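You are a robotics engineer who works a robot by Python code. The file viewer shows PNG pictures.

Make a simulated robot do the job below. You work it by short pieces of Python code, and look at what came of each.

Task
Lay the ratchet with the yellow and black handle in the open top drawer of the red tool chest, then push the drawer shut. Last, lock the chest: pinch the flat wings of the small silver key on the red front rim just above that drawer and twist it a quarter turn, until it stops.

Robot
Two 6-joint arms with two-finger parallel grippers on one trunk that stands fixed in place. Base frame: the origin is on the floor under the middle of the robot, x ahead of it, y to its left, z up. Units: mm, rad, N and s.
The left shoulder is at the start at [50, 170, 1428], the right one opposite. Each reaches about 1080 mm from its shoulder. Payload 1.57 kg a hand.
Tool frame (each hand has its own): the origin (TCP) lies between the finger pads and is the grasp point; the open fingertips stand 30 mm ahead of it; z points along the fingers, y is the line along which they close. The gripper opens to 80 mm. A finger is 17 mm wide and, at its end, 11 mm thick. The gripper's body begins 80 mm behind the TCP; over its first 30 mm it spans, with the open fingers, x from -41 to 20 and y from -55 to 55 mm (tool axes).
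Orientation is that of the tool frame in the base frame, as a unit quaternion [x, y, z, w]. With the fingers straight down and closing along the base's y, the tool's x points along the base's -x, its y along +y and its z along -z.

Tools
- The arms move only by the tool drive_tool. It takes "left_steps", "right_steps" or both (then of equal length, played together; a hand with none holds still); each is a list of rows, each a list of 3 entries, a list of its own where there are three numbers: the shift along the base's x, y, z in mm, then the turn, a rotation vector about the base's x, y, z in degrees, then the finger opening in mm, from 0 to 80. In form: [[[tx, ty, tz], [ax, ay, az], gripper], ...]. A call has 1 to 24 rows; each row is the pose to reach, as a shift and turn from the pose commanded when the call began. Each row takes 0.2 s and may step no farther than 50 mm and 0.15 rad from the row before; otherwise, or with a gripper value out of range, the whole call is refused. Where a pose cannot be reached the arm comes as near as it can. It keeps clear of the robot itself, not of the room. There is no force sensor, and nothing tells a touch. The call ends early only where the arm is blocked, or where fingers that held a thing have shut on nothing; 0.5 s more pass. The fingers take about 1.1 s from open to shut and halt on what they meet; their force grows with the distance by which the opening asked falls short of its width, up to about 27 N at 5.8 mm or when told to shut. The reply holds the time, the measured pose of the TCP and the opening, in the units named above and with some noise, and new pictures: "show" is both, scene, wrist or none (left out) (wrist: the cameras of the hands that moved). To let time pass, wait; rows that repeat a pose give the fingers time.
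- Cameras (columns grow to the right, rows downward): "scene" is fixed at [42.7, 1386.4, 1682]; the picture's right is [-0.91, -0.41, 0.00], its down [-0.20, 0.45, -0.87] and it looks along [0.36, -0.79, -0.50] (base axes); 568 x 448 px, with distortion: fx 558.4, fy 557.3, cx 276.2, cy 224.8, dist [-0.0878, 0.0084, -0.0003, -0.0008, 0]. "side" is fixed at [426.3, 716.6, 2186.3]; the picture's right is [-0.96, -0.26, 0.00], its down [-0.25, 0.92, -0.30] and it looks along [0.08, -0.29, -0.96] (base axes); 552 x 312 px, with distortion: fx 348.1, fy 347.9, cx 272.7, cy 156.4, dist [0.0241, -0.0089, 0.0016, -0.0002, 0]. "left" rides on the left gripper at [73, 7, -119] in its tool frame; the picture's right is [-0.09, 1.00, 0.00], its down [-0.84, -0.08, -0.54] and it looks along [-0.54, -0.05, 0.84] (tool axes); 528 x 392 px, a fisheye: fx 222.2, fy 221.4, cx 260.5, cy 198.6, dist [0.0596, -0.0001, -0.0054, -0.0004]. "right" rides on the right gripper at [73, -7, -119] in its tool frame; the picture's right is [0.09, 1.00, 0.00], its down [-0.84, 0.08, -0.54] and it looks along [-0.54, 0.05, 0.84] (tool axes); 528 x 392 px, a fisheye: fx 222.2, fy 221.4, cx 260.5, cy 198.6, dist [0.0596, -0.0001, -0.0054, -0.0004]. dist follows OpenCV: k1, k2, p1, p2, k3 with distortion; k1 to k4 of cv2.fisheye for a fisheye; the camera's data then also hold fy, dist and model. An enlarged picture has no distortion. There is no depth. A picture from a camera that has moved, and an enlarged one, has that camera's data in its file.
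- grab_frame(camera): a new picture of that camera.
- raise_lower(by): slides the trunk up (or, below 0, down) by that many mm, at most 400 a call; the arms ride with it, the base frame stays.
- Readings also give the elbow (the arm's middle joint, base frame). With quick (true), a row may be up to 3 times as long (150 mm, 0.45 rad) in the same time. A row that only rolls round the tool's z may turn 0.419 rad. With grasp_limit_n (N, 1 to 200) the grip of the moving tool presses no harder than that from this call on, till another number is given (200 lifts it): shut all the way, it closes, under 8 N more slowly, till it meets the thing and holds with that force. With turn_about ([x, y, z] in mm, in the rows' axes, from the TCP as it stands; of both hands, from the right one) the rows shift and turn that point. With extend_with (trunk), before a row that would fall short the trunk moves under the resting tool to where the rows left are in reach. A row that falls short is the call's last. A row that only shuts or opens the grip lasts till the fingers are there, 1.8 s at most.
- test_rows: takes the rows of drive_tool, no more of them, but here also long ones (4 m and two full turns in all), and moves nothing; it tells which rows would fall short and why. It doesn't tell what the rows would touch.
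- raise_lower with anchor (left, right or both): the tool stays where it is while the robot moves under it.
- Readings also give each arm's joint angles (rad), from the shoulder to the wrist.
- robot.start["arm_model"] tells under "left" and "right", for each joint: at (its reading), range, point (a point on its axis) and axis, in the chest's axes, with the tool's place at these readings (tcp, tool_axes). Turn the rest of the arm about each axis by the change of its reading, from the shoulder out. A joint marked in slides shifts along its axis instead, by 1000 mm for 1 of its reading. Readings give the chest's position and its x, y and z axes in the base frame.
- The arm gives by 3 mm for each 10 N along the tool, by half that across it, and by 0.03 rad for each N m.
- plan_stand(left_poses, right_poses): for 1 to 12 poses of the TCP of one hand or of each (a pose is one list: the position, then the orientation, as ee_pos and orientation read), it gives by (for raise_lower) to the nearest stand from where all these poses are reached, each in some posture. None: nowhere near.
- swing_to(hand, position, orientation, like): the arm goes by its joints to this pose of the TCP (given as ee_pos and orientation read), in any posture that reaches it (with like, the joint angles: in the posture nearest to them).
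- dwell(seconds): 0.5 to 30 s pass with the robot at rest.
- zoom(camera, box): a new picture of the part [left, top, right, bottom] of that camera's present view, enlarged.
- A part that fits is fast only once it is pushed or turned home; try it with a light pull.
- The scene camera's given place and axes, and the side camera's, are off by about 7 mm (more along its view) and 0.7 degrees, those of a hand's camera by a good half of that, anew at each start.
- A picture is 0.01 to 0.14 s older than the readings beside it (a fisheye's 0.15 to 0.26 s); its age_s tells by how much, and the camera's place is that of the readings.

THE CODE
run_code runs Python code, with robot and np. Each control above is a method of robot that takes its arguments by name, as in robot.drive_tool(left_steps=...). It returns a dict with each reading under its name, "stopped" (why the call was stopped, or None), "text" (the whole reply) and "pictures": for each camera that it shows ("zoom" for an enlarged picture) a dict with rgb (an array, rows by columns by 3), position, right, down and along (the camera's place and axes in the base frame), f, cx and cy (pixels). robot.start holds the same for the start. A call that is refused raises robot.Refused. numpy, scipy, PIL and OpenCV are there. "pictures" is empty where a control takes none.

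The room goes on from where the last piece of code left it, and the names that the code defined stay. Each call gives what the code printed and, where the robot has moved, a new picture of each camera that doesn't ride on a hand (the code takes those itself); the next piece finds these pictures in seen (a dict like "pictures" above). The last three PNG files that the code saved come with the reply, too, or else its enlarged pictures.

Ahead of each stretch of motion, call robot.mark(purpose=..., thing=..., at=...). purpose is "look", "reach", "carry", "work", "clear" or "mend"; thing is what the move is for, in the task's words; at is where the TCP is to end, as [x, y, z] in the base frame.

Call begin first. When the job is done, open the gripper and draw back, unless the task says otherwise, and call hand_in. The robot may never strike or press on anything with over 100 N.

Request:
begin()

```text
The code runs in /workdir/runs/start0.
time: 0.0
left_ee_pos: [395.0, 547.4, 1206.1]
left_orientation: [0.0, 1.0, 0.0, 0.0]
left_opening: 80.1
left_joint angles: [0.827, 0.0, 0.056, 0.056, 0.0, -1.571, -0.827]
left_elbow: [328.0, 470.5, 1425.5]
right_ee_pos: [742.9, 47.1, 1208.1]
right_orientation: [0.0, 1.0, 0.0, -0.001]
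right_opening: 80.2
right_joint angles: [-0.304, 0.0, 0.148, 0.178, 0.0, -1.571, 0.304]
right_elbow: [645.1, 18.2, 1429.8]
trunk travel left (down, up): [-933.0, 37.0]
chest position: [0.3, 1.7, 1426.6]
chest axes: [[1.0, 0.0, -0.0004], [0.0, 1.0, -0.0008], [0.0004, 0.0008, 1.0]]
at 0 s; pictures: scene, side
```

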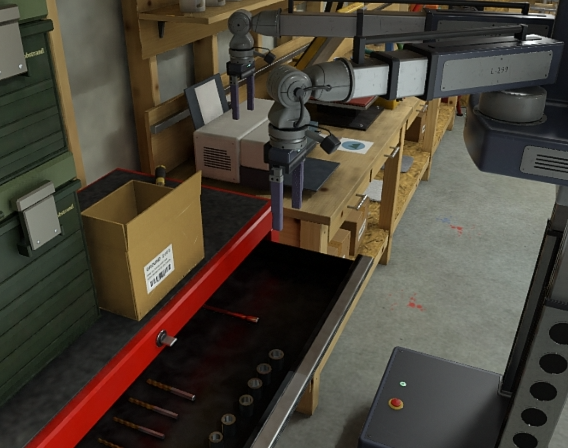

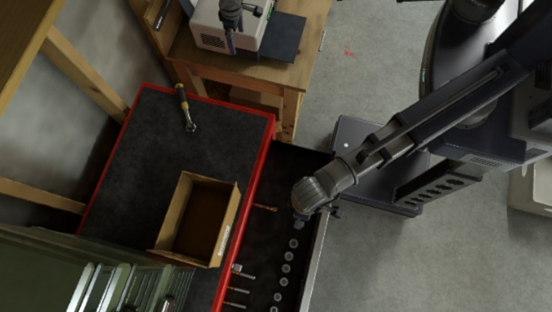

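```python
import json, cv2
from PIL import Image
print({k:(v if k not in('pictures',) else None) for k,v in robot.start.items()})
for k,p in robot.start['pictures'].items():
    print(k,{a:b for a,b in p.items() if a!='rgb'})
def save(p,name,s=1):
    im=Image.fromarray(np.asarray(p['rgb']).astype(np.uint8))
    if s!=1: im=im.resize((int(im.width*s),int(im.height*s)),Image.LANCZOS)
    im.save(name)
L0=robot.grab_frame(camera='left'); R0=robot.grab_frame(camera='right')
print(L0['text'])
L0=L0['pictures']['left'];R0=R0['pictures']['right']
print({a:b for a,b in L0.items() if a!='rgb'})
save(L0,'l0.png',2);save(R0,'r0.png',2);save(robot.start['pictures']['side'],'side0.png',2)
```

```text
{'stopped': None, 'text': 'time: 0.0\nleft_ee_pos: [395.0, 547.4, 1206.1]\nleft_orientation: [0.0, 1.0, 0.0, 0.0]\nleft_opening: 80.1\nleft_joint angles: [0.827, 0.0, 0.056, 0.056, 0.0, -1.571, -0.827]\nleft_elbow: [328.0, 470.5, 1425.5]\nright_ee_pos: [742.9, 47.1, 1208.1]\nright_orientation: [0.0, 1.0, 0.0, -0.001]\nright_opening: 80.2\nright_joint angles: [-0.304, 0.0, 0.148, 0.178, 0.0, -1.571, 0.304]\nright_elbow: [645.1, 18.2, 1429.8]\ntrunk travel left (down, up): [-933.0, 37.0]\nchest position: [0.3, 1.7, 1426.6]\nchest axes: [[1.0, 0.0, -0.0004], [0.0, 1.0, -0.0008], [0.0004, 0.0008, 1.0]]', 'time': 0.0, 'left_ee_pos': [395.0, 547.4, 1206.1], 'left_orientation': [0.0, 1.0, 0.0, 0.0], 'left_opening': 80.1, 'left_joint angles': [0.827, 0.0, 0.056, 0.056, 0.0, -1.571, -0.827], 'left_elbow': [328.0, 470.5, 1425.5], 'right_ee_pos': [742.9, 47.1, 1208.1], 'right_orientation': [0.0, 1.0, 0.0, -0.001], 'right_opening': 80.2, 'right_joint angles': [-0.304, 0.0, 0.148, 0.178, 0.0, -1.571, 0.304], 'right_elbow': [645.1, 18.2, 1429.8], 'trunk travel left (down, up)': [-933.0, 37.0], 'chest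 position': [0.3, 1.7, 1426.6], 'chest axes': [[1.0, 0.0, -0.0004], [0.0, 1.0, -0.0008], [0.0004, 0.0008, 1.0]], 'pictures': None, 'arm_model': {'left': {'at': [0.82781, 0.0, 0.05533, 0.05533, 0.0, -1.57045, -0.82798], 'range': [[-1.8675, 1.8675], [0.0, 0.0], [0.0, 0.24435], [0.0, 0.24435], [-2.86234, 2.86234], [-2.00713, 2.00713], [-3.00197, 3.00197]], 'point': [[49.5, 168.9, -109.2], [49.5, 168.8, 0.8], [276.4, 415.8, 1.1], [327.4, 471.3, 1.2], [327.4, 471.3, 1.2], [395.0, 545.0, 1.3], [395.0, 545.0, -63.7]], 'axis': [[-0.0004, -0.0008, 1.0], [0.0, 0.0, 0.0], [0.6765, 0.7364, 0.0009], [0.6765, 0.7364, 0.0009], [-0.6765, -0.7364, -0.0009], [0.7364, -0.6765, -0.0003], [-0.0006, -0.001, 1.0]], 'slides': [False, False, True, True, False, False, False], 'tcp': [395.1, 545.2, -218.7], 'tool_axes': [[-1.0, 0.0001, -0.0006], [0.0001, 1.0, 0.001], [0.0006, 0.001, -1.0]]}, 'right': {'at': [-0.30404, 0.0, 0.14748, 0.17767, 0.0, -1.5708, 0.30404], 'range': [[-1.8675, 1.8675], [0.0, 0.0], [0.0, 0.24435], [0.0, 0.24435], [-2.86234, 2.86234], [-2.00713, 2.00713], [-3.00197, 3.00197]], 'point': [[49.5, -171.1, -109.4], [49.5, -171.2, 0.6], [457.4, -43.2, 0.8], [645.9, 16.0, 0.9], [645.9, 16.0, 0.9], [741.4, 45.9, 1.0], [741.4, 46.0, -64.0]], 'axis': [[0.0004, 0.0008, -1.0], [0.0, 0.0, 0.0], [0.9541, 0.2994, 0.0006], [0.9541, 0.2994, 0.0006], [0.9541, 0.2994, 0.0006], [0.2994, -0.9541, -0.0006], [0.0004, 0.0008, -1.0]], 'slides': [False, False, True, True, False, False, False], 'tcp': [741.4, 46.1, -219.0], 'tool_axes': [[-1.0, 0.0, -0.0004], [0.0, 1.0, 0.0008], [0.0004, 0.0008, -1.0]]}}}
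scene {'position': array([  42.7, 1386.4, 1682. ]), 'right': array([-0.9122, -0.4096,  0.    ]), 'down': array([-0.203 ,  0.4521, -0.8686]), 'along': array([ 0.3558, -0.7923, -0.4956]), 'f': 558.4, 'cx': 276.2, 'cy': 224.8, 'fy': 557.3, 'dist': array([-0.0878,  0.0084, -0.0003, -0.0008,  0.    ]), 'model': 'radial', 'age_s': 0.126}
right {'position': array([ 670. ,   40.6, 1325.2]), 'right': array([-9.230e-02,  9.957e-01, -7.000e-04]), 'down': array([0.8376, 0.078 , 0.5407]), 'along': array([ 0.5385,  0.0493, -0.8412]), 'f': 222.2, 'cx': 260.5, 'cy': 198.6, 'fy': 221.4, 'dist': array([ 0.0596, -0.0001, -0.0054, -0.0004]), 'model': 'fisheye', 'age_s': 0.223}
left {'position': array([ 323. ,  555.1, 1324.8]), 'right': array([ 9.200e-02,  9.957e-01, -6.000e-04]), 'down': array([ 0.8368, -0.077 ,  0.542 ]), 'along': array([ 0.5397, -0.0503, -0.8403]), 'f': 222.2, 'cx': 260.5, 'cy': 198.6, 'fy': 221.4, 'dist': array([ 0.0596, -0.0001, -0.0054, -0.0004]), 'model': 'fisheye', 'age_s': 0.21}
side {'position': array([ 426.3,  716.6, 2186.3]), 'right': array([-0.9647, -0.2633,  0.    ]), 'down': array([-0.2515,  0.9216, -0.2956]), 'along': array([ 0.0778, -0.2852, -0.9553]), 'f': 348.1, 'cx': 272.7, 'cy': 156.4, 'fy': 347.9, 'dist': array([ 0.0241, -0.0089,  0.0016, -0.0002,  0.    ]), 'model': 'radial', 'age_s': 0.12}
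taken
{'position': array([ 323. ,  555.1, 1324.8]), 'right': array([ 9.200e-02,  9.957e-01, -6.000e-04]), 'down': array([ 0.8368, -0.077 ,  0.542 ]), 'along': array([ 0.5397, -0.0503, -0.8403]), 'f': 222.2, 'cx': 260.5, 'cy': 198.6, 'fy': 221.4, 'dist': array([ 0.0596, -0.0001, -0.0054, -0.0004]), 'model': 'fisheye', 'age_s': 0.21}
at 0 s; pictures: l0.png, r0.png, side0.png
```

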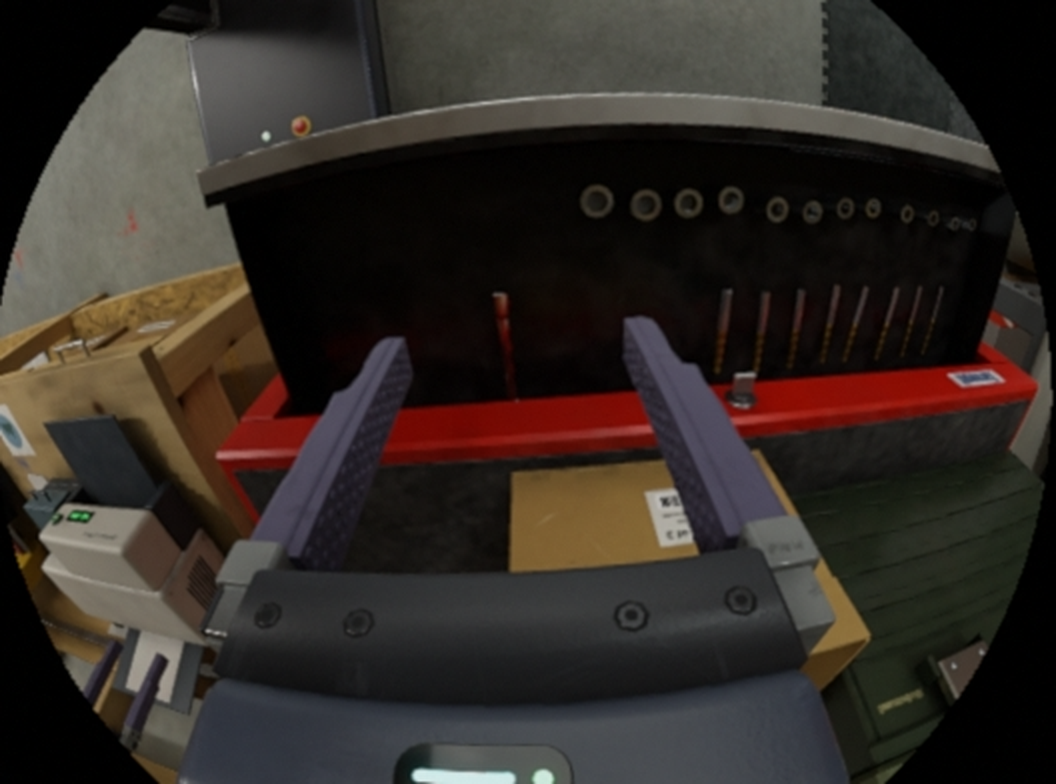

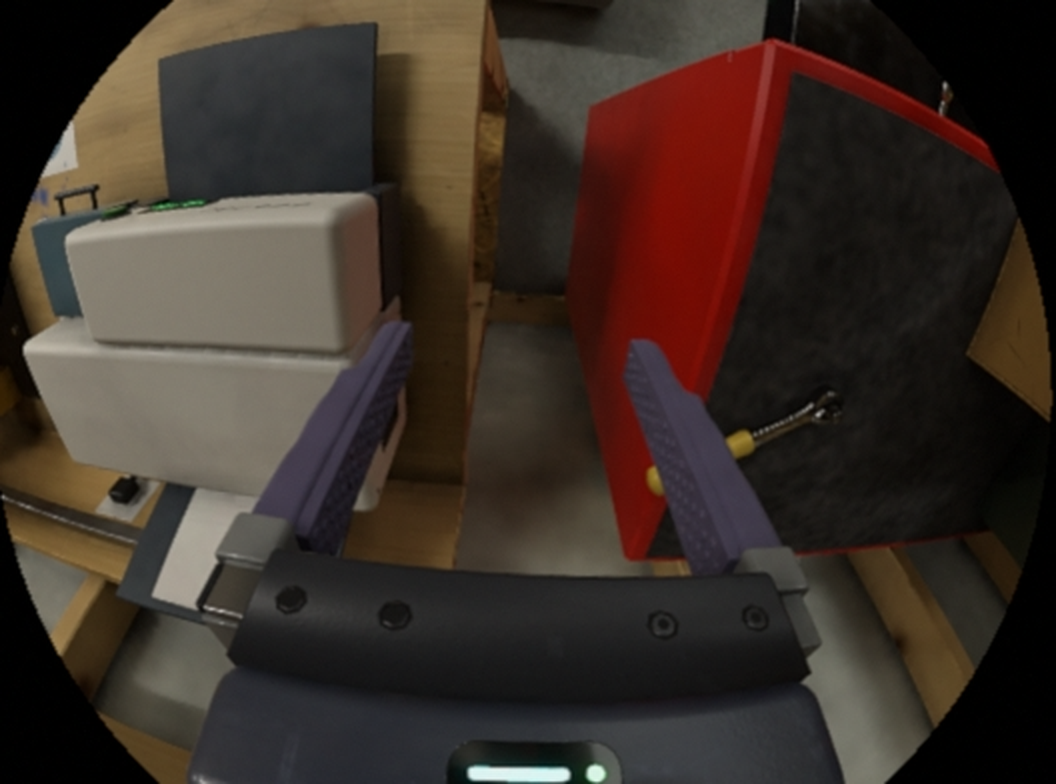

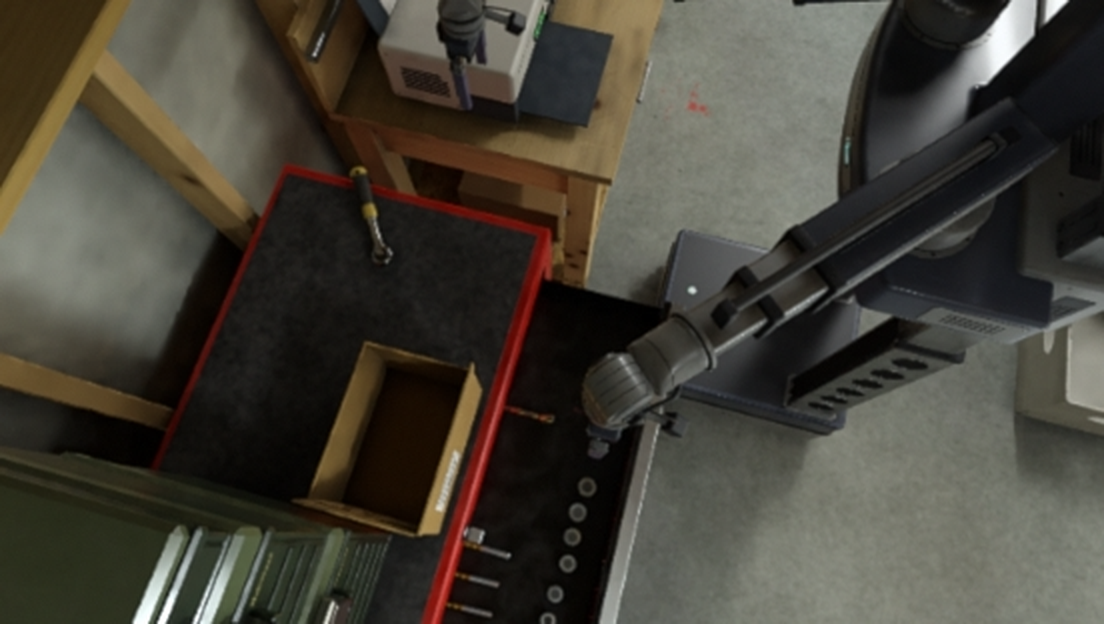

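```python
def zoom(cam,box,name=None):
    r=robot.zoom(camera=cam,box=box); p=r['pictures']['zoom']
    if name: save(p,name)
    return p
Z1=zoom('side',[150,70,230,150],'z1.png')
print({a:b for a,b in Z1.items() if a!='rgb'},Z1['rgb'].shape)
Z2=zoom('scene',[125,300,215,380],'z2.png')
Z3=zoom('right',[310,170,440,270],'z3.png')
print({a:b for a,b in Z3.items() if a!='rgb'},Z3['rgb'].shape)
```

```text
{'position': array([ 426.3,  716.6, 2186.3]), 'right': array([-0.9647, -0.2633,  0.    ]), 'down': array([-0.2515,  0.9216, -0.2956]), 'along': array([ 0.0778, -0.2852, -0.9553]), 'f': 1368.2, 'cx': 600.0, 'cy': 339.6, 'age_s': 0.12} (315, 552, 3)
{'position': array([ 670. ,   40.6, 1325.2]), 'right': array([-9.230e-02,  9.957e-01, -7.000e-04]), 'down': array([0.8376, 0.078 , 0.5407]), 'along': array([ 0.5385,  0.0493, -0.8412]), 'f': 657.9, 'cx': -149.2, 'cy': 181.1, 'age_s': 0.223} (528, 528, 3)
at 0 s; pictures: z1.png, z2.png, z3.png
```

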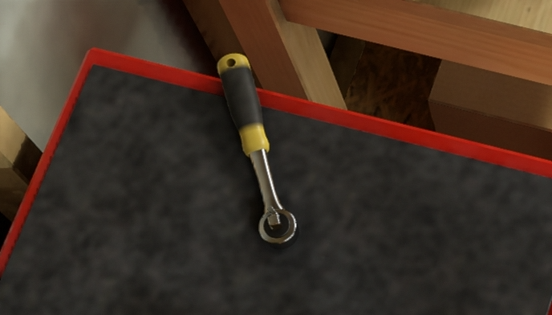

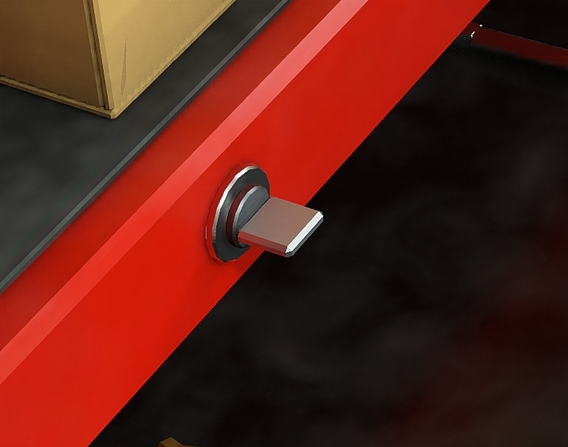

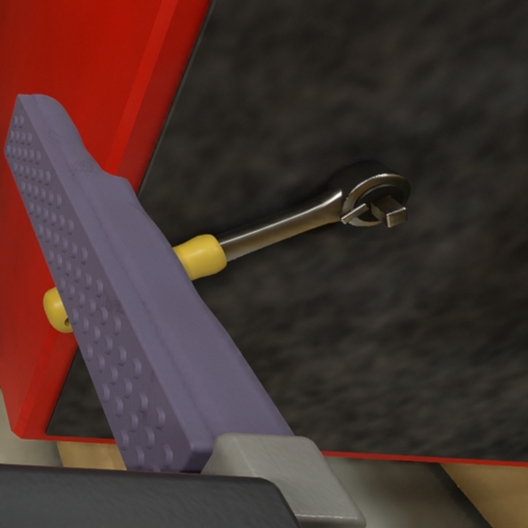

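```python
from scipy.spatial.transform import Rotation as Rot
def ray(p,u,v):
    f=p['f'];fy=p.get('fy',f)
    K=np.array([[f,0,p['cx']],[0,fy,p['cy']],[0,0,1.]])
    pt=np.array([[[u,v]]],float)
    if p.get('model')=='fisheye':
        x,y=cv2.fisheye.undistortPoints(pt,K,np.array(p['dist'],float))[0,0]
    elif p.get('model')=='radial':
        x,y=cv2.undistortPoints(pt,K,np.array(p['dist'],float))[0,0]
    else: x,y=(u-p['cx'])/f,(v-p['cy'])/fy
    d=np.array(p['right'])*x+np.array(p['down'])*y+np.array(p['along'])
    return np.array(p['position'],float),d/np.linalg.norm(d)
def proj(p,X):
    X=np.atleast_2d(np.array(X,float))-np.array(p['position'])
    c=np.stack([X@p['right'],X@p['down'],X@p['along']],1)
    f=p['f'];fy=p.get('fy',f)
    K=np.array([[f,0,p['cx']],[0,fy,p['cy']],[0,0,1.]])
    if p.get('model')=='fisheye':
        return cv2.fisheye.projectPoints(c[None],np.zeros(3),np.zeros(3),K,np.array(p['dist'],float))[0][0]
    d=np.array(p['dist'],float) if p.get('model')=='radial' else np.zeros(5)
    return cv2.projectPoints(c,np.zeros(3),np.zeros(3),K,d)[0][:,0]
def tri(*obs):
    A=np.zeros((3,3));b=np.zeros(3);rs=[ray(*o) for o in obs]
    for o,d in rs:
        M=np.eye(3)-np.outer(d,d);A+=M;b+=M@o
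    X=np.linalg.solve(A,b)
    return X.round(1),[round(float(np.linalg.norm(np.cross(X-o,d))),1) for o,d in rs]
def onz(p,u,v,z):
    o,d=ray(p,u,v);return (o+d*(z-o[2])/d[2]).round(1)
SC=robot.start['pictures']['scene'];SD=robot.start['pictures']['side']
print('drive',tri((Z1,274,221),(Z3,397,217)))
print('handle front',tri((Z1,257,151),(Z3,222,250)))
print('handle end',tri((Z1,231,55),(Z3,46,312)))
print('back corner mat',tri((Z1,93,64),(Z3,47,433)))
print('front corner mat',tri((SD,536/2,236/2),(R0,791/2,71/2),(L0,231/2,470/2)))
print('key',tri((Z2,306,236),(L0,744/2,374/2),(SD,482/2,537/2)))
Z4=zoom('left',[340,165,400,225],'z4.png')
Z5=zoom('side',[255,100,345,190],'z5.png')
Z6=zoom('scene',[240,180,400,310],'z6.png')
```

```text
drive (array([ 837.9,  343.3, 1044.4]), [6.6, 6.6])
handle front (array([ 881.3,  275.3, 1027. ]), [5.7, 5.7])
handle end (array([ 937.5,  187.2, 1028.2]), [5.5, 5.5])
back corner mat (array([1066.7,  224.7, 1016.3]), [5.9, 5.9])
front corner mat (array([ 582.2,  222.6, 1013.5]), [7.8, 4.3, 6.2])
key (array([530.3, 751.9, 986.3]), [3.9, 6.7, 8.3])
at 0 s; pictures: z4.png, z5.png, z6.png
```

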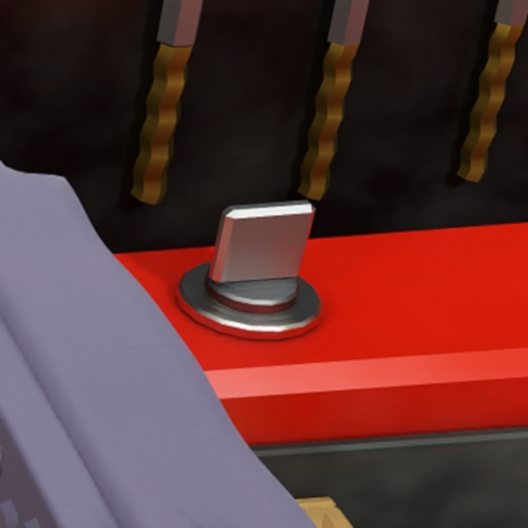

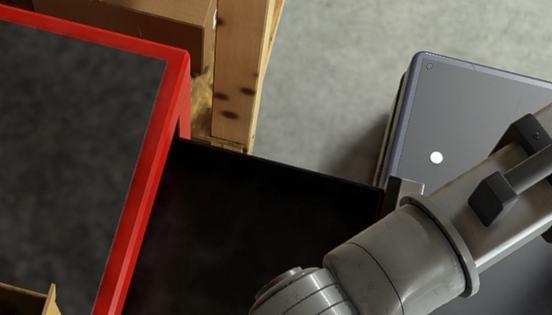

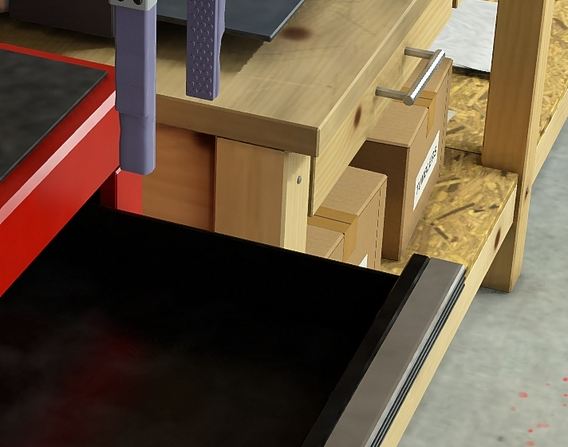

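```python
Z7=zoom('left',[80,50,170,140],'z7.png')
Z8=zoom('left',[65,160,165,260],'z8.png')
Z9=zoom('right',[350,0,430,80],'z9.png')
```

```text
at 0 s; pictures: z7.png, z8.png, z9.png
```

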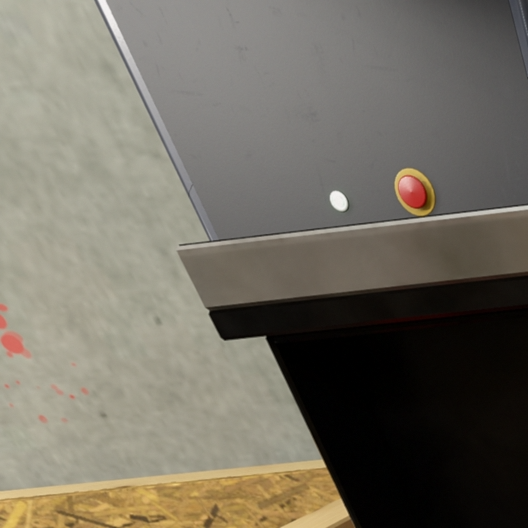

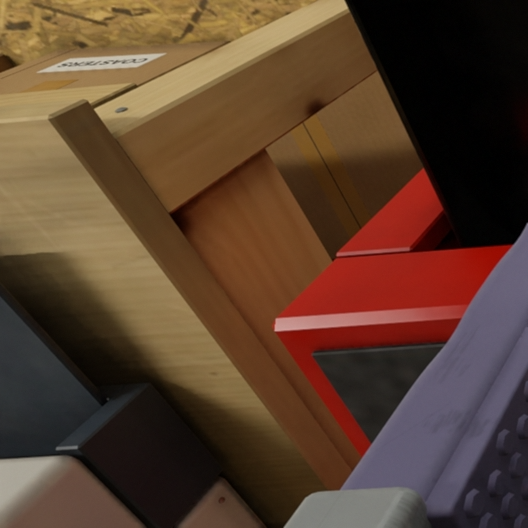

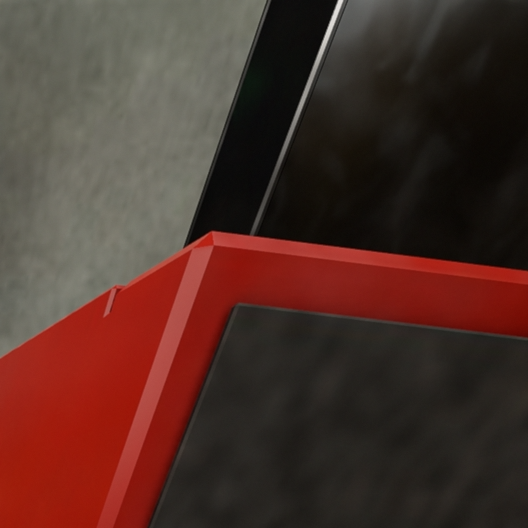

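```python
Z10=zoom('left',[235,60,395,210],'z10.png')
Z11=zoom('scene',[130,295,320,445],'z11.png')
Z12=zoom('side',[200,190,340,310],'z12.png')
```

```text
at 0 s; pictures: z10.png, z11.png, z12.png
```

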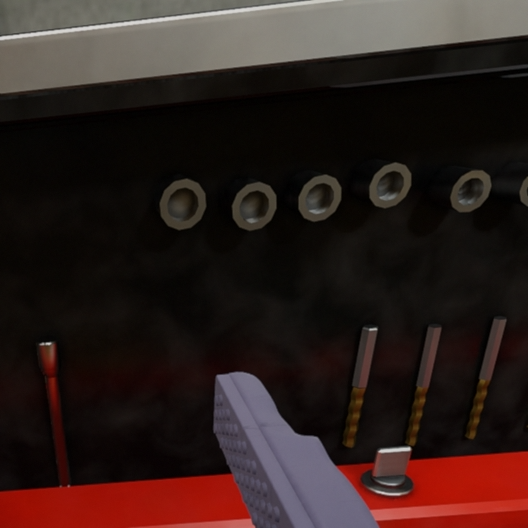

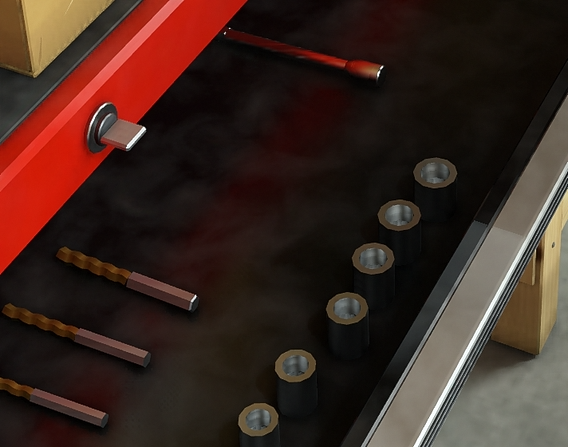

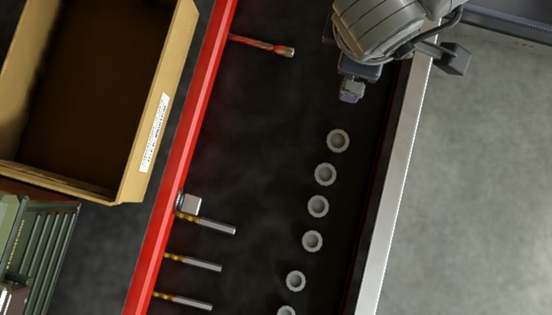

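```python
Z13=zoom('scene',[170,60,350,230],'z13.png')
Z14=zoom('side',[170,0,340,105],'z14.png')
Z15=zoom('scene',[60,150,220,330],'z15.png')
```

```text
at 0 s; pictures: z13.png, z14.png, z15.png
```

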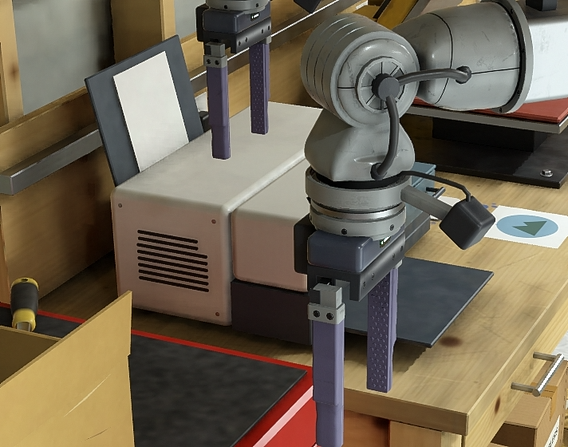

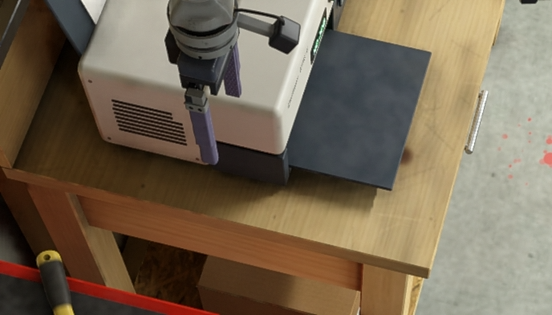

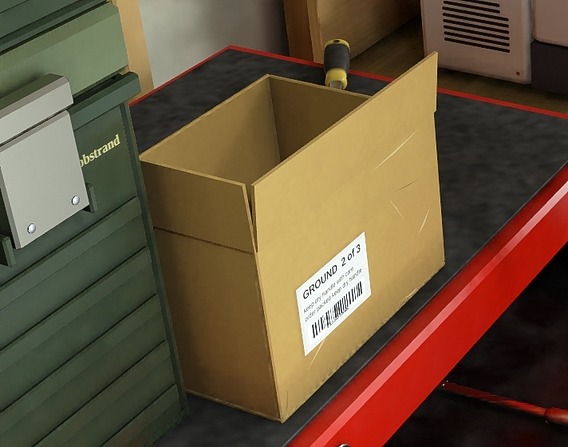

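```python
from scipy.optimize import least_squares
for p in (SC,Z2,Z6,Z11,Z13,Z15): p['cam']='scene'
for p in (SD,Z1,Z5,Z12,Z14): p['cam']='side'
for p in (L0,Z4,Z7,Z8,Z10): p['cam']='left'
for p in (R0,Z3,Z9): p['cam']='right'
OBS={
'matFR':[(Z5,167,61),(Z6,108,71),(Z8,313,352),(Z9,237,305)],
'matBR':[(Z1,93,64),(Z3,47,433),(Z15,227,50)],
'drive':[(Z1,274,221),(Z3,397,217)],
'hfront':[(Z1,257,150),(Z3,221,250)],
'handleFR':[(Z6,466,265),(Z5,424,184),(Z7,178,247)],
'handleBR':[(Z6,430,258),(Z5,401,179),(Z7,208,308)],
'panelBR':[(Z6,414,254),(Z5,389,176),(Z7,223,340)],
'led':[(Z5,436.5,157.5),(Z7,339,201),(SC,403,384)],
'bench':[(Z6,319,128),(Z8,49,117),(Z14,430,270)],
's1':[(Z10,182.5,204),(Z11,435,173),(Z12,338,140.5)],
's2':[(Z10,254,206),(Z11,399,215),(Z12,325,174)],
's3':[(Z10,320,198),(Z11,373.5,258.5),(Z12,318,206)],
's4':[(Z10,390,185.5),(Z11,347.5,308),(Z12,312,241)],
's5':[(Z10,471,191),(Z11,295.5,366),(Z12,295.5,281)],
'ext':[(Z10,47,343),(Z11,380,72),(Z12,294,53)],
'bit1':[(Z10,370,327),(Z11,195,302),(Z12,235,231)],
'bit2':[(Z10,434,325),(Z11,147,359),(Z12,221,269)],
'bit3':[(Z10,500,318),(Z11,105,420),(Z12,212,307)],
'keytip':[(Z4,270,207),(Z2,306,234),(Z12,199,207)],
'keybase':[(Z4,255,279),(Z2,254,215)],
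'tray':[(Z13,432,345),(Z14,392,188),(R0,377/2,23/2)],
'tray2':[(Z13,494,272),(Z14,431,52),(R0,160/2,60/2)],
'pscrew':[(Z13,120,206),(Z14,90,81)],
'boxFRtop':[(Z15,437,52),(Z5,53,285)],
'boxFLbot':[(Z15,281,422),(Z12,113,205)],
'boxBRtop':[(Z15,269,75),(SD,366/2,341/2)],
'hend':[(Z1,231,55),(Z3,46,312)],
'hhole':[(Z1,232,62),(Z13,23,279)],
}
CAMS=['scene','side','left','right']
COR={c:np.zeros(6) for c in CAMS}
def cor(p,c=None):
    c=COR[p['cam']] if c is None else c
    M=np.stack([p['right'],p['down'],p['along']],1)
    M2=M@Rot.from_rotvec(c[3:]).as_matrix()
    q=dict(p);q['position']=np.array(p['position'])+M@c[:3];q['right'],q['down'],q['along']=M2.T
    return q
EXTRA=[]
def BA():
    names=list(OBS)
    X0=np.array([tri(*OBS[n])[0] for n in names])
    def res(x):
        cs={c:x[6*i:6*i+6] for i,c in enumerate(CAMS)};X=dict(zip(names,x[24:].reshape(-1,3)));r=[]
        for c in CAMS:
            k=1 if c in('scene','side') else .55
            r+=list(cs[c][:3]/(k*np.array([4,4,7])))+list(cs[c][3:]/(k*np.radians(.45)))
        for n in names:
            for p,u,v in OBS[n]:
                s=np.hypot(1.0,p['f']*(0.0015 if p['cam'] in('left','right') else .0003))
                r+=list((proj(cor(p,cs[p['cam']]),X[n])[0]-[u,v])/s)
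        for e in EXTRA: r+=list(np.atleast_1d(e(X)))
        return np.array(r)
    x0=np.r_[np.zeros(24),X0.ravel()]
    s=least_squares(res,x0,x_scale=np.r_[np.tile([1,1,1,.001,.001,.001],4),np.ones(X0.size)],loss='soft_l1',f_scale=2)
    for i,c in enumerate(CAMS): COR[c]=s.x[6*i:6*i+6]; print(c,COR[c][:3].round(1),np.degrees(COR[c][3:]).round(2))
    P=dict(zip(names,s.x[24:].reshape(-1,3)))
    for n in names: print(n,P[n].round(1),tri(*[(cor(p),u,v) for p,u,v in OBS[n]])[1])
    return P
EXTRA=[lambda X:(X['matFR'][2]-X['matBR'][2])/1.0, lambda X:(X['handleFR'][2]-X['handleBR'][2])/1.0]
P=BA()
# fingertips check
for nm,c in (('L',[395,547.4,1176.1]),('R',[742.9,47.1,1178.1])):
    for s in (1,-1):
        X=np.array(c)+[0,s*45.5,0]
        print(nm,s,proj(cor(Z13),X).round(1),proj(cor(Z6),X).round(1),proj(cor(Z14),X).round(1))
```

```text
scene [ 0.4 -1.1  0.2] [-0.19  0.01 -0.03]
side [ 0.  -0.9  1.9] [ 0.38 -0.44 -0.05]
left [ 0.7 -0.6  0.8] [ 0.03  0.08 -0.11]
right [-0.2  0.4 -0.5] [ 0.02 -0.18  0.15]
matFR [ 586.6  220.3 1015.4] [0.1, 0.4, 0.4, 0.3]
matBR [1077.1  222.1 1015.3] [0.9, 0.5, 0.8]
drive [ 843.7  339.7 1048. ] [1.0, 1.0]
hfront [ 887.3  271.5 1030.4] [0.4, 0.4]
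handleFR [291.2 254.8 939.6] [0.5, 0.4, 0.6]
handleBR [316.2 255.1 939.7] [0.6, 0.1, 0.6]
panelBR [329.4 254.4 939.1] [0.4, 0.5, 0.4]
led [206.8 -50.6 254.9] [0.0, 0.2, 0.2]
bench [486.9   1.4 878.2] [0.2, 0.2, 0.1]
s1 [385.1 620.8 900.2] [0.1, 0.5, 0.4]
s2 [390.6 667.8 900.5] [0.3, 0.3, 0.1]
s3 [389.2 710.2 900.9] [0.3, 0.1, 0.3]
s4 [385.7 754.3 901. ] [0.1, 0.1, 0.1]
s5 [393.8 807.5 901. ] [0.1, 0.1, 0.1]
ext [476.7 519.6 882.4] [0.9, 1.3, 1.9]
bit1 [488.9 770.4 876.3] [0.3, 0.4, 0.6]
bit2 [493.  821.  874.1] [0.4, 0.4, 0.3]
bit3 [491.2 870.  874. ] [0.4, 0.3, 0.6]
keytip [535.2 750.8 982.6] [0.4, 0.3, 0.5]
keybase [556.1 750.7 983.4] [0.2, 0.2]
tray [567.7 -94.2 905.3] [0.3, 0.3, 0.5]
tray2 [ 569.3 -331.9  905.4] [0.8, 0.8, 0.7]
pscrew [ 979.4  -71.  1025.5] [0.2, 0.2]
boxFRtop [ 593.4  523.2 1225.4] [0.5, 0.5]
boxFLbot [ 600.2  765.6 1022.2] [16.1, 16.1]
boxBRtop [ 768.5  522.  1170.4] [0.1, 0.1]
hend [ 945.   184.4 1029.3] [0.7, 0.7]
hhole [ 937.2  196.6 1041.8] [0.7, 0.7]
L 1 [[330.7 443.1]] [[139.  166.8]] [[402.6 678.8]]
L -1 [[380.6 386.7]] [[204.5  92.9]] [[425.5 587.7]]
R 1 [[222.2 153.8]] [[  -3.4 -212.8]] [[210.7 156.9]]
R -1 [[260.8 128.8]] [[  47.3 -245.6]] [[234.5  90.5]]
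at 0 s; pictures: none, as the robot has not moved
```

```python
del OBS['boxFLbot']
import io,contextlib
with contextlib.redirect_stdout(io.StringIO()): P=BA()
for n in ['matFR','matBR','drive','hfront','hend','hhole','handleFR','panelBR','bit1','bit2','keytip','keybase']: print(n,P[n].round(1))
Z16=zoom('side',[160,80,212,134]);Z16['cam']='side';save(Z16,'z16.png',2)
Z17=zoom('scene',[125,145,200,205],'z17.png');Z17['cam']='scene'
print(robot.test_rows(left_steps=[[[0,0,-20],[0,0,0],80],[[0,0,-50],[0,0,0],80],[[0,0,-100],[0,0,0],80],[[0,0,-200],[0,0,0],80]])['text'])
print(robot.test_rows(left_steps=[[[0,0,-20],[0,0,0],80],[[0,0,-50],[0,0,0],80],[[0,0,-100],[0,0,0],80],[[0,0,-200],[0,0,0],80]],right_steps=[[[0,0,-20],[0,0,0],80],[[0,0,-50],[0,0,0],80],[[0,0,-100],[0,0,0],80],[[0,0,-200],[0,0,0],80]])['text'])
```

```text
matFR [ 586.5  220.4 1015.4]
matBR [1077.1  222.  1015.3]
drive [ 843.7  339.7 1048. ]
hfront [ 887.3  271.5 1030.4]
hend [ 945.1  184.3 1029.3]
hhole [ 937.2  196.5 1041.8]
handleFR [291.1 255.  939.8]
panelBR [329.4 254.6 939.3]
bit1 [488.7 770.5 876.8]
bit2 [492.7 821.  874.6]
keytip [534.8 750.8 982.9]
keybase [555.7 750.7 983.7]
left hand would fall short: row 1, 2, 3, 4 (row 1: the arm can't take that pose from this posture; short by 20.0 mm and 0.0 rad; the last pose is in reach with the trunk moved by -200.0 mm; with extend_with the robot looks for a place from which the rows are in reach)
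left hand would fall short: row 1, 2, 3, 4 (row 1: the arm can't take that pose from this posture; short by 20.0 mm and 0.0 rad; the last pose is in reach with the trunk moved by -200.0 mm; with extend_with the robot looks for a place from which the rows are in reach)
right hand would fall short: row 1, 2, 3, 4 (row 1: the arm can't take that pose from this posture; short by 20.0 mm and 0.0 rad; the last pose is in reach with the trunk moved by -200.0 mm; with extend_with the robot looks for a place from which the rows are in reach)
at 0 s; pictures: scene, side, z16.png, z17.png
```

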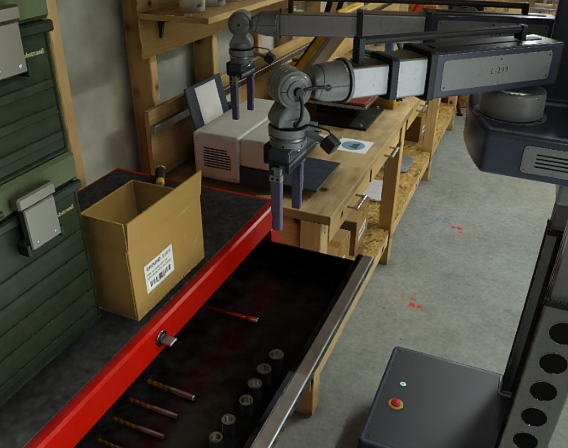

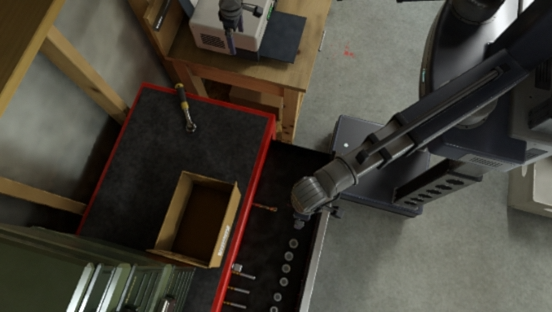

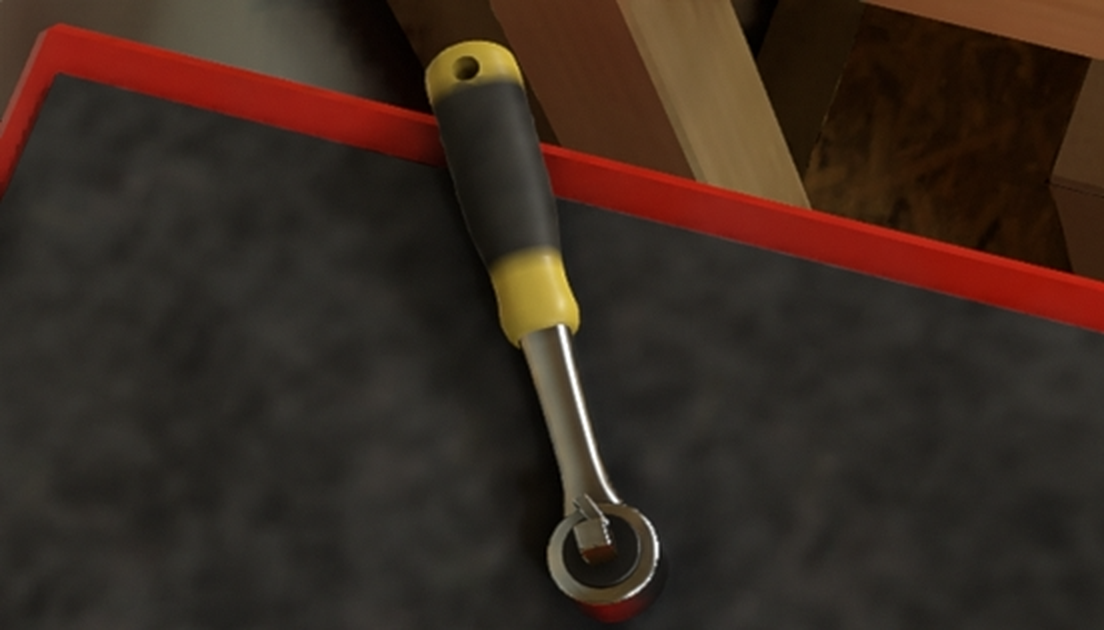

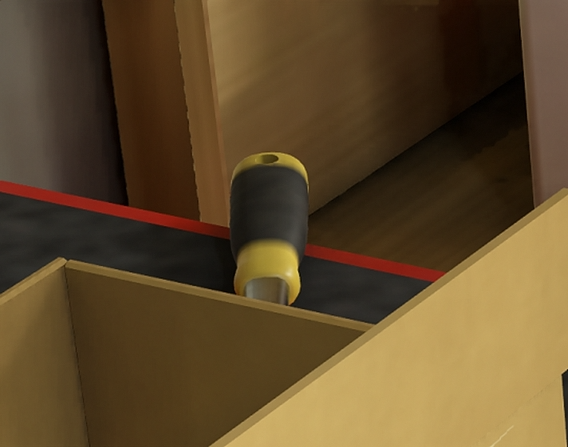

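```python
print(onz(cor(Z16),527,270,1028),onz(cor(Z16),493,282,1028),onz(cor(Z16),563,262,1028), onz(cor(Z16),603,553,1034))
def brief(r):
    print('stopped:',r['stopped'],'t',r['time'])
    for k in ('left_ee_pos','left_orientation','left_opening','left_joint angles','right_ee_pos','chest position'): print(' ',k,r[k])
def ease(n,a=0.25):
    t=np.linspace(0,1,2001);v=np.minimum(1,np.minimum(t,1-t)/a);v=np.sin(v*np.pi/2);s=np.cumsum(v);s/=s[-1]
    return np.interp(np.arange(1,n+1)/n,t,s)
def bez(pts,ss):
    from math import comb
    pts=np.array(pts,float);n=len(pts)-1;t=np.linspace(0,1,1001)[:,None]
    C=sum(comb(n,i)*t**i*(1-t)**(n-i)*pts[i] for i in range(n+1))
    L=np.r_[0,np.cumsum(np.linalg.norm(np.diff(C,axis=0),axis=1))];L/=L[-1]
    return np.stack([np.interp(ss,L,C[:,k]) for k in range(C.shape[1])],1)
ss=ease(17)
path=bez([[395,547.4],[530,330],[896.5,257.5]],ss)
lrows=[[[float(p[0]-395),float(p[1]-547.4),0],[0,0,float(-56.9*s)],float(80-24*min(1,s*3))] for p,s in zip(path,ss)]
rrows=[[[float(-343*s),float(-12*s),0],[0,0,0],80] for s in ss]
print(np.linalg.norm(np.diff(path,axis=0),axis=1).max(), np.linalg.norm(path-[593,523],axis=1).min())
t=robot.test_rows(left_steps=lrows,right_steps=rrows);print(t['text'])
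if 'short' not in t['text'] or 'no row' in t['text']:
    robot.mark(purpose='reach',thing='ratchet with the yellow and black handle',at=[896.5,257.5,1049])
    r=robot.drive_tool(left_steps=lrows,right_steps=rrows);brief(r)
    L1=robot.grab_frame(camera='left')['pictures']['left'];L1['cam']='left';save(L1,'l1.png',2)
```

```text
[ 712.4  296.5 1028. ] [ 730.2  309.6 1028. ] [ 692.6  285.6 1028. ] [ 613.9  457.5 1034. ]
42.841771769980966 133.88529941938302
every row is in reach
stopped: None t 4.0
  left_ee_pos [897.2, 257.2, 1207.5]
  left_orientation [0.478, 0.878, 0.0, 0.001]
  left_opening 57.0
  left_joint angles [0.103, 0.0, 0.225, 0.225, 0.0, -1.567, -1.1]
  right_ee_pos [401.6, 36.4, 1208.2]
  chest position [0.0, 0.8, 1428.6]
at 4 s; pictures: scene, side, l1.png
```

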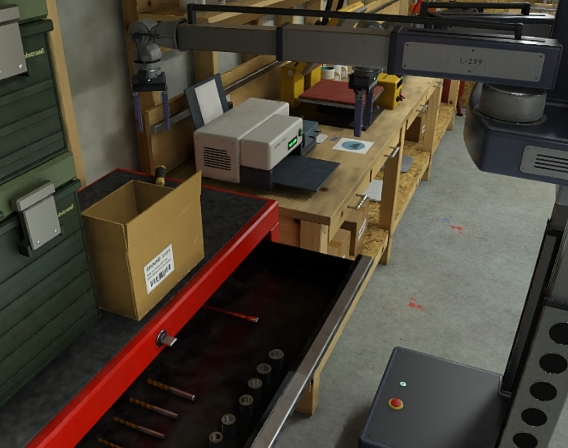

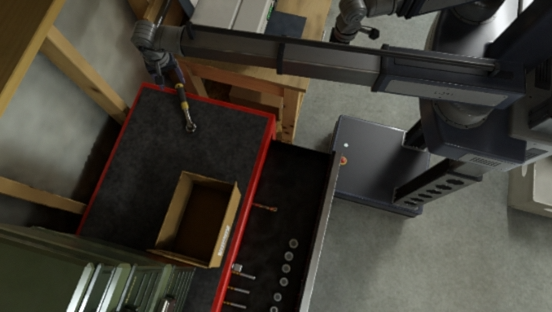

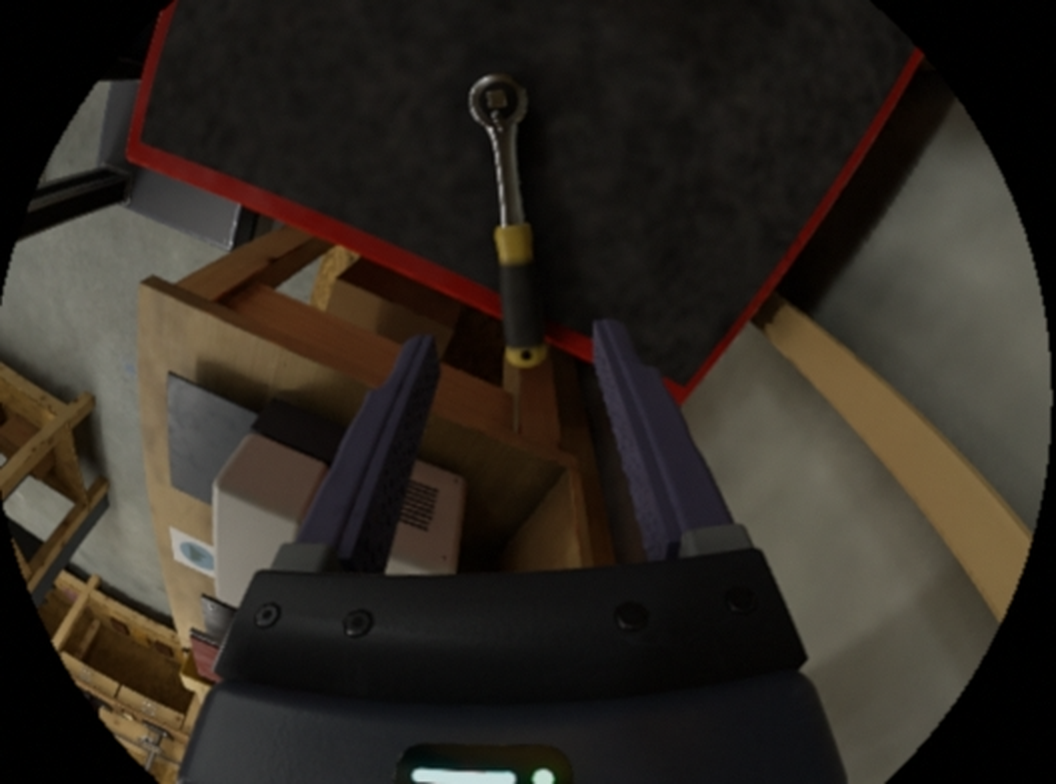

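```python
def zoomc(cam,box,name=None,s=1):
    p=zoom(cam,box);p['cam']=cam
    if name: save(p,name,s)
    return p
Z18=zoomc('left',[175,25,340,190],'z18.png')
Z19=zoomc('left',[310,165,370,225],'z19.png')
Z20=zoomc('left',[45,45,105,105],'z20.png')
for n in ['drive','hfront','hhole','hend']: print(n,proj(cor(Z18),P[n]).round(1))
print(proj(cor(Z18),[897.2,257.2,1028]).round(1))
print(proj(cor(Z19),P['matBR']).round(1),proj(cor(Z20),P['matFR']).round(1),Z18['f'],Z19['f'],Z20['f'])
```

```text
drive [[247.3 121.2]]
hfront [[266.3 326.5]]
hhole [[283.3 495. ]]
hend [[284.9 506.7]]
[[270.6 360.3]]
[[280.1 245.7]] [[294.3 424. ]] 548.7 1727.5 325.2
at 4 s; pictures: z18.png, z19.png, z20.png
```

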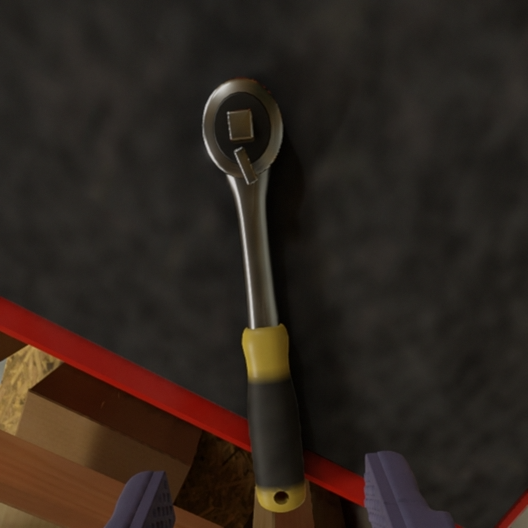

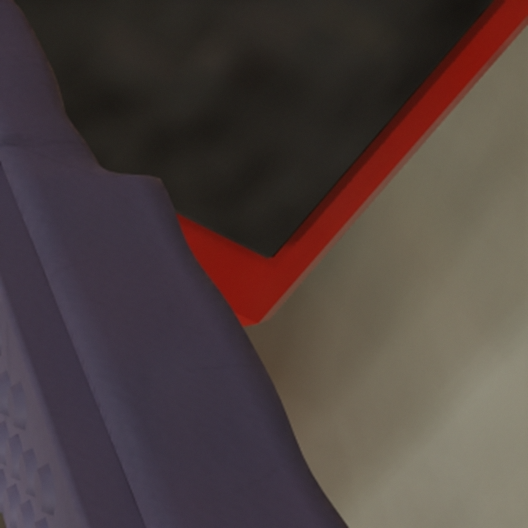

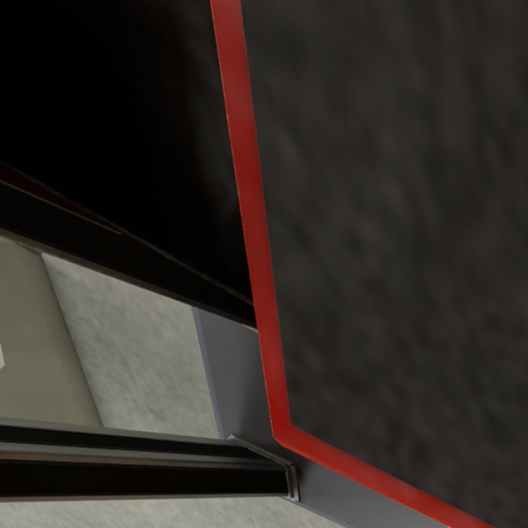

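```python
OBS['drive'].append((Z18,240,124.5));OBS['hfront'].append((Z18,264,327));OBS['hhole'].append((Z18,281,497));OBS['hend'].append((Z18,282,510))
OBS['matBR'].append((Z19,272,257));OBS['matFR'].append((Z20,290,424))
OBS['hhole'].append((Z17,266,159));OBS['hhole'][0]=(Z16,233,34)
OBS['bench'].append((L1,141/2,282/2));OBS['tray'].append((L1,168/2,372/2))
P=BA()
print(onz(cor(Z18),267.5,360,1028))
```

```text
scene [1.2 0.4 0.8] [-0.09  0.06  0.07]
side [ 1.1 -0.7  1.2] [ 0.41 -0.41  0.06]
left [ 0.9 -1.4 -0.3] [ 0.   -0.05 -0.08]
right [-0.5 -0.2 -3.7] [ 0.08 -0.22  0.26]
matFR [ 584.2  220.5 1017.5] [0.4, 0.2, 0.6, 0.3, 0.2]
matBR [1074.8  220.4 1017.5] [0.8, 0.7, 1.0, 0.6]
drive [ 841.2  338.2 1051. ] [1.2, 1.1, 0.5]
hfront [ 885.4  271.3 1032.1] [0.8, 0.3, 0.7]
handleFR [289.6 254.6 940.5] [0.4, 0.3, 0.6]
handleBR [314.6 254.9 940.6] [0.6, 0.1, 0.6]
panelBR [327.8 254.1 940.1] [0.4, 0.4, 0.4]
led [205.1 -50.1 258.6] [0.4, 0.2, 0.4]
bench [485.5  -0.9 878.2] [1.3, 0.9, 1.9, 1.7]
s1 [384.  620.3 901.1] [0.2, 0.4, 0.3]
s2 [389.6 667.2 901.4] [0.4, 0.2, 0.2]
s3 [388.2 709.5 901.7] [0.2, 0.1, 0.3]
s4 [384.8 753.7 901.8] [0.1, 0.1, 0.1]
s5 [393.  806.8 901.7] [0.0, 0.1, 0.1]
ext [475.4 519.  883.6] [0.8, 1.2, 1.8]
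bit1 [488.  769.5 877.2] [0.3, 0.3, 0.4]
bit2 [492.2 820.1 875. ] [0.5, 0.4, 0.5]
bit3 [490.4 869.  874.8] [0.3, 0.2, 0.3]
keytip [534.  749.9 983.4] [0.3, 0.1, 0.3]
keybase [554.8 749.8 984.2] [0.2, 0.2]
tray [565.  -94.1 907.5] [0.0, 0.7, 0.2, 0.9]
tray2 [ 566.3 -331.8  907.8] [0.5, 0.7, 0.5]
pscrew [ 976.5  -71.9 1027.8] [0.2, 0.2]
boxFRtop [ 592.   522.4 1226. ] [0.7, 0.7]
boxBRtop [ 766.8  520.7 1171.3] [0.2, 0.2]
hend [ 942.7  183.3 1031.7] [0.5, 0.8, 0.3]
hhole [ 935.6  195.4 1042.5] [0.2, 0.6, 0.1, 0.6]
[ 894.8  257.2 1028. ]
at 4 s; pictures: none, as the robot has not moved
```

```python
robot.mark(purpose='reach',thing='ratchet with the yellow and black handle',at=[895,257,1051])
r=robot.raise_lower(by=-156.5);brief(r)
L2=robot.grab_frame(camera='left')['pictures']['left'];L2['cam']='left';save(L2,'l2.png',2)
Z21=zoomc('left',[195,105,325,235],'z21.png')
```

```text
stopped: None t 6.3
  left_ee_pos [897.9, 258.4, 1051.3]
  left_orientation [0.477, 0.879, 0.001, 0.001]
  left_opening 57.0
  left_joint angles [0.103, 0.0, 0.225, 0.225, 0.0, -1.567, -1.1]
  right_ee_pos [401.7, 36.8, 1051.0]
  chest position [2.0, 0.8, 1271.0]
at 6 s; pictures: scene, side, l2.png, z21.png
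```

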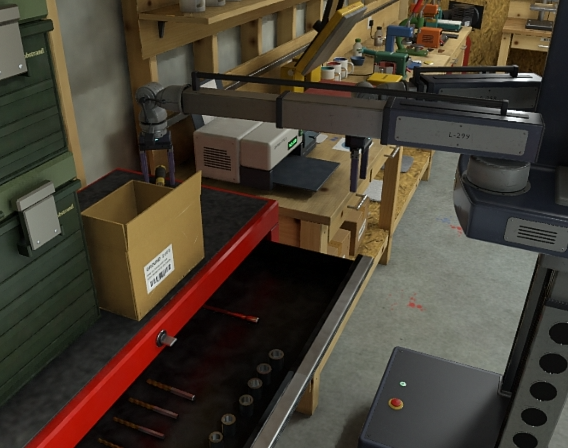

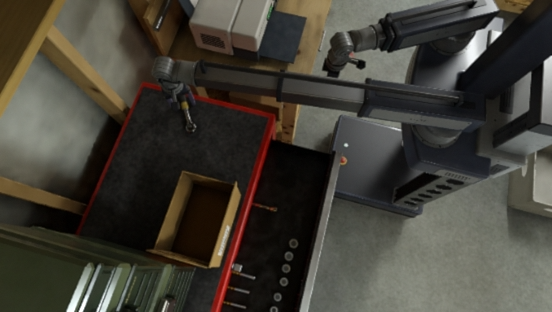

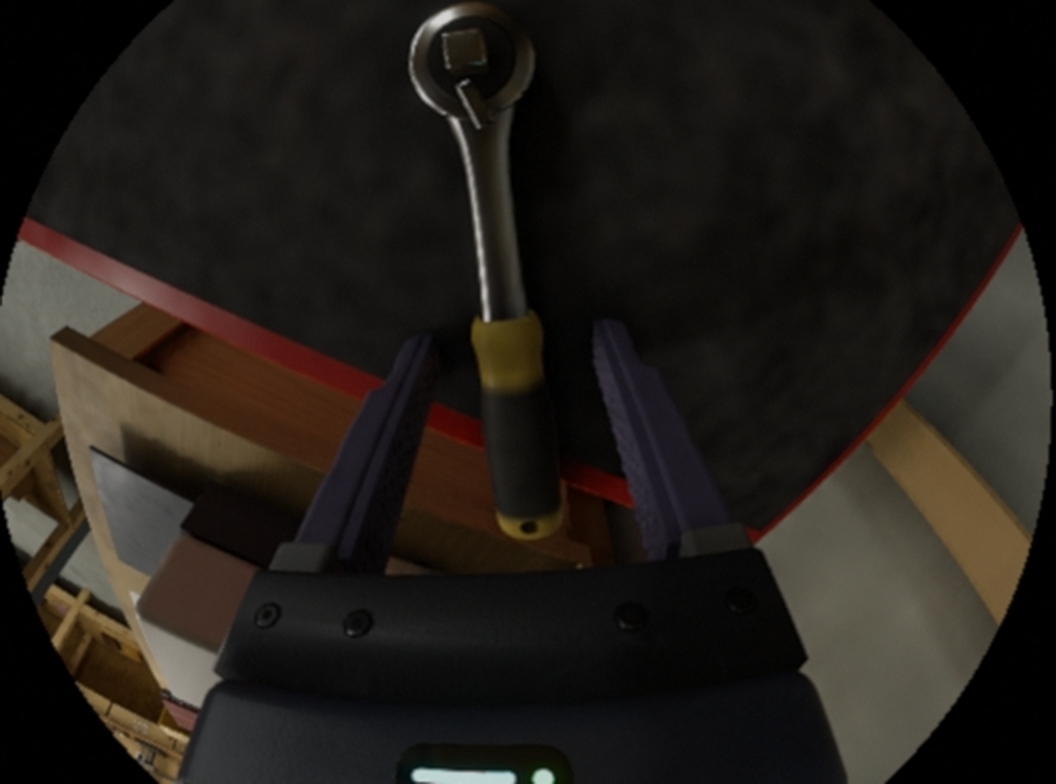

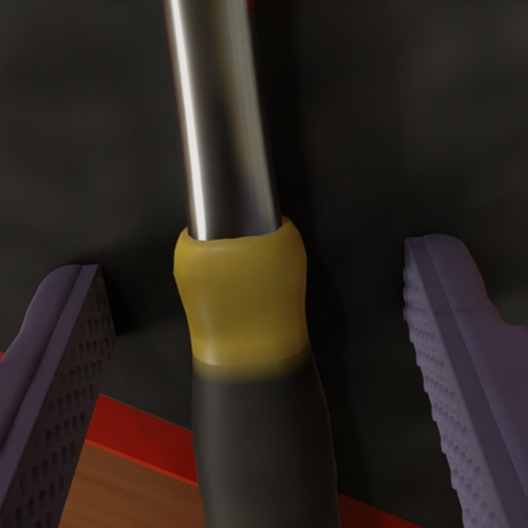

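```python
r=robot.drive_tool(left_steps=[[[-2,-1.3,0],[0,0,0],44],[[-2,-1.3,0],[0,0,0],0]]);brief(r)
Z22=zoomc('left',[150,0,370,280],'z22.png')
```

```text
stopped: None t 7.9
  left_ee_pos [896.8, 255.8, 1050.3]
  left_orientation [0.477, 0.879, 0.001, 0.001]
  left_opening 22.4
  left_joint angles [0.101, 0.0, 0.223, 0.223, 0.0, -1.567, -1.098]
  right_ee_pos [401.6, 36.8, 1051.1]
  chest position [2.0, 0.7, 1271.0]
at 8 s; pictures: scene, side, z22.png
```

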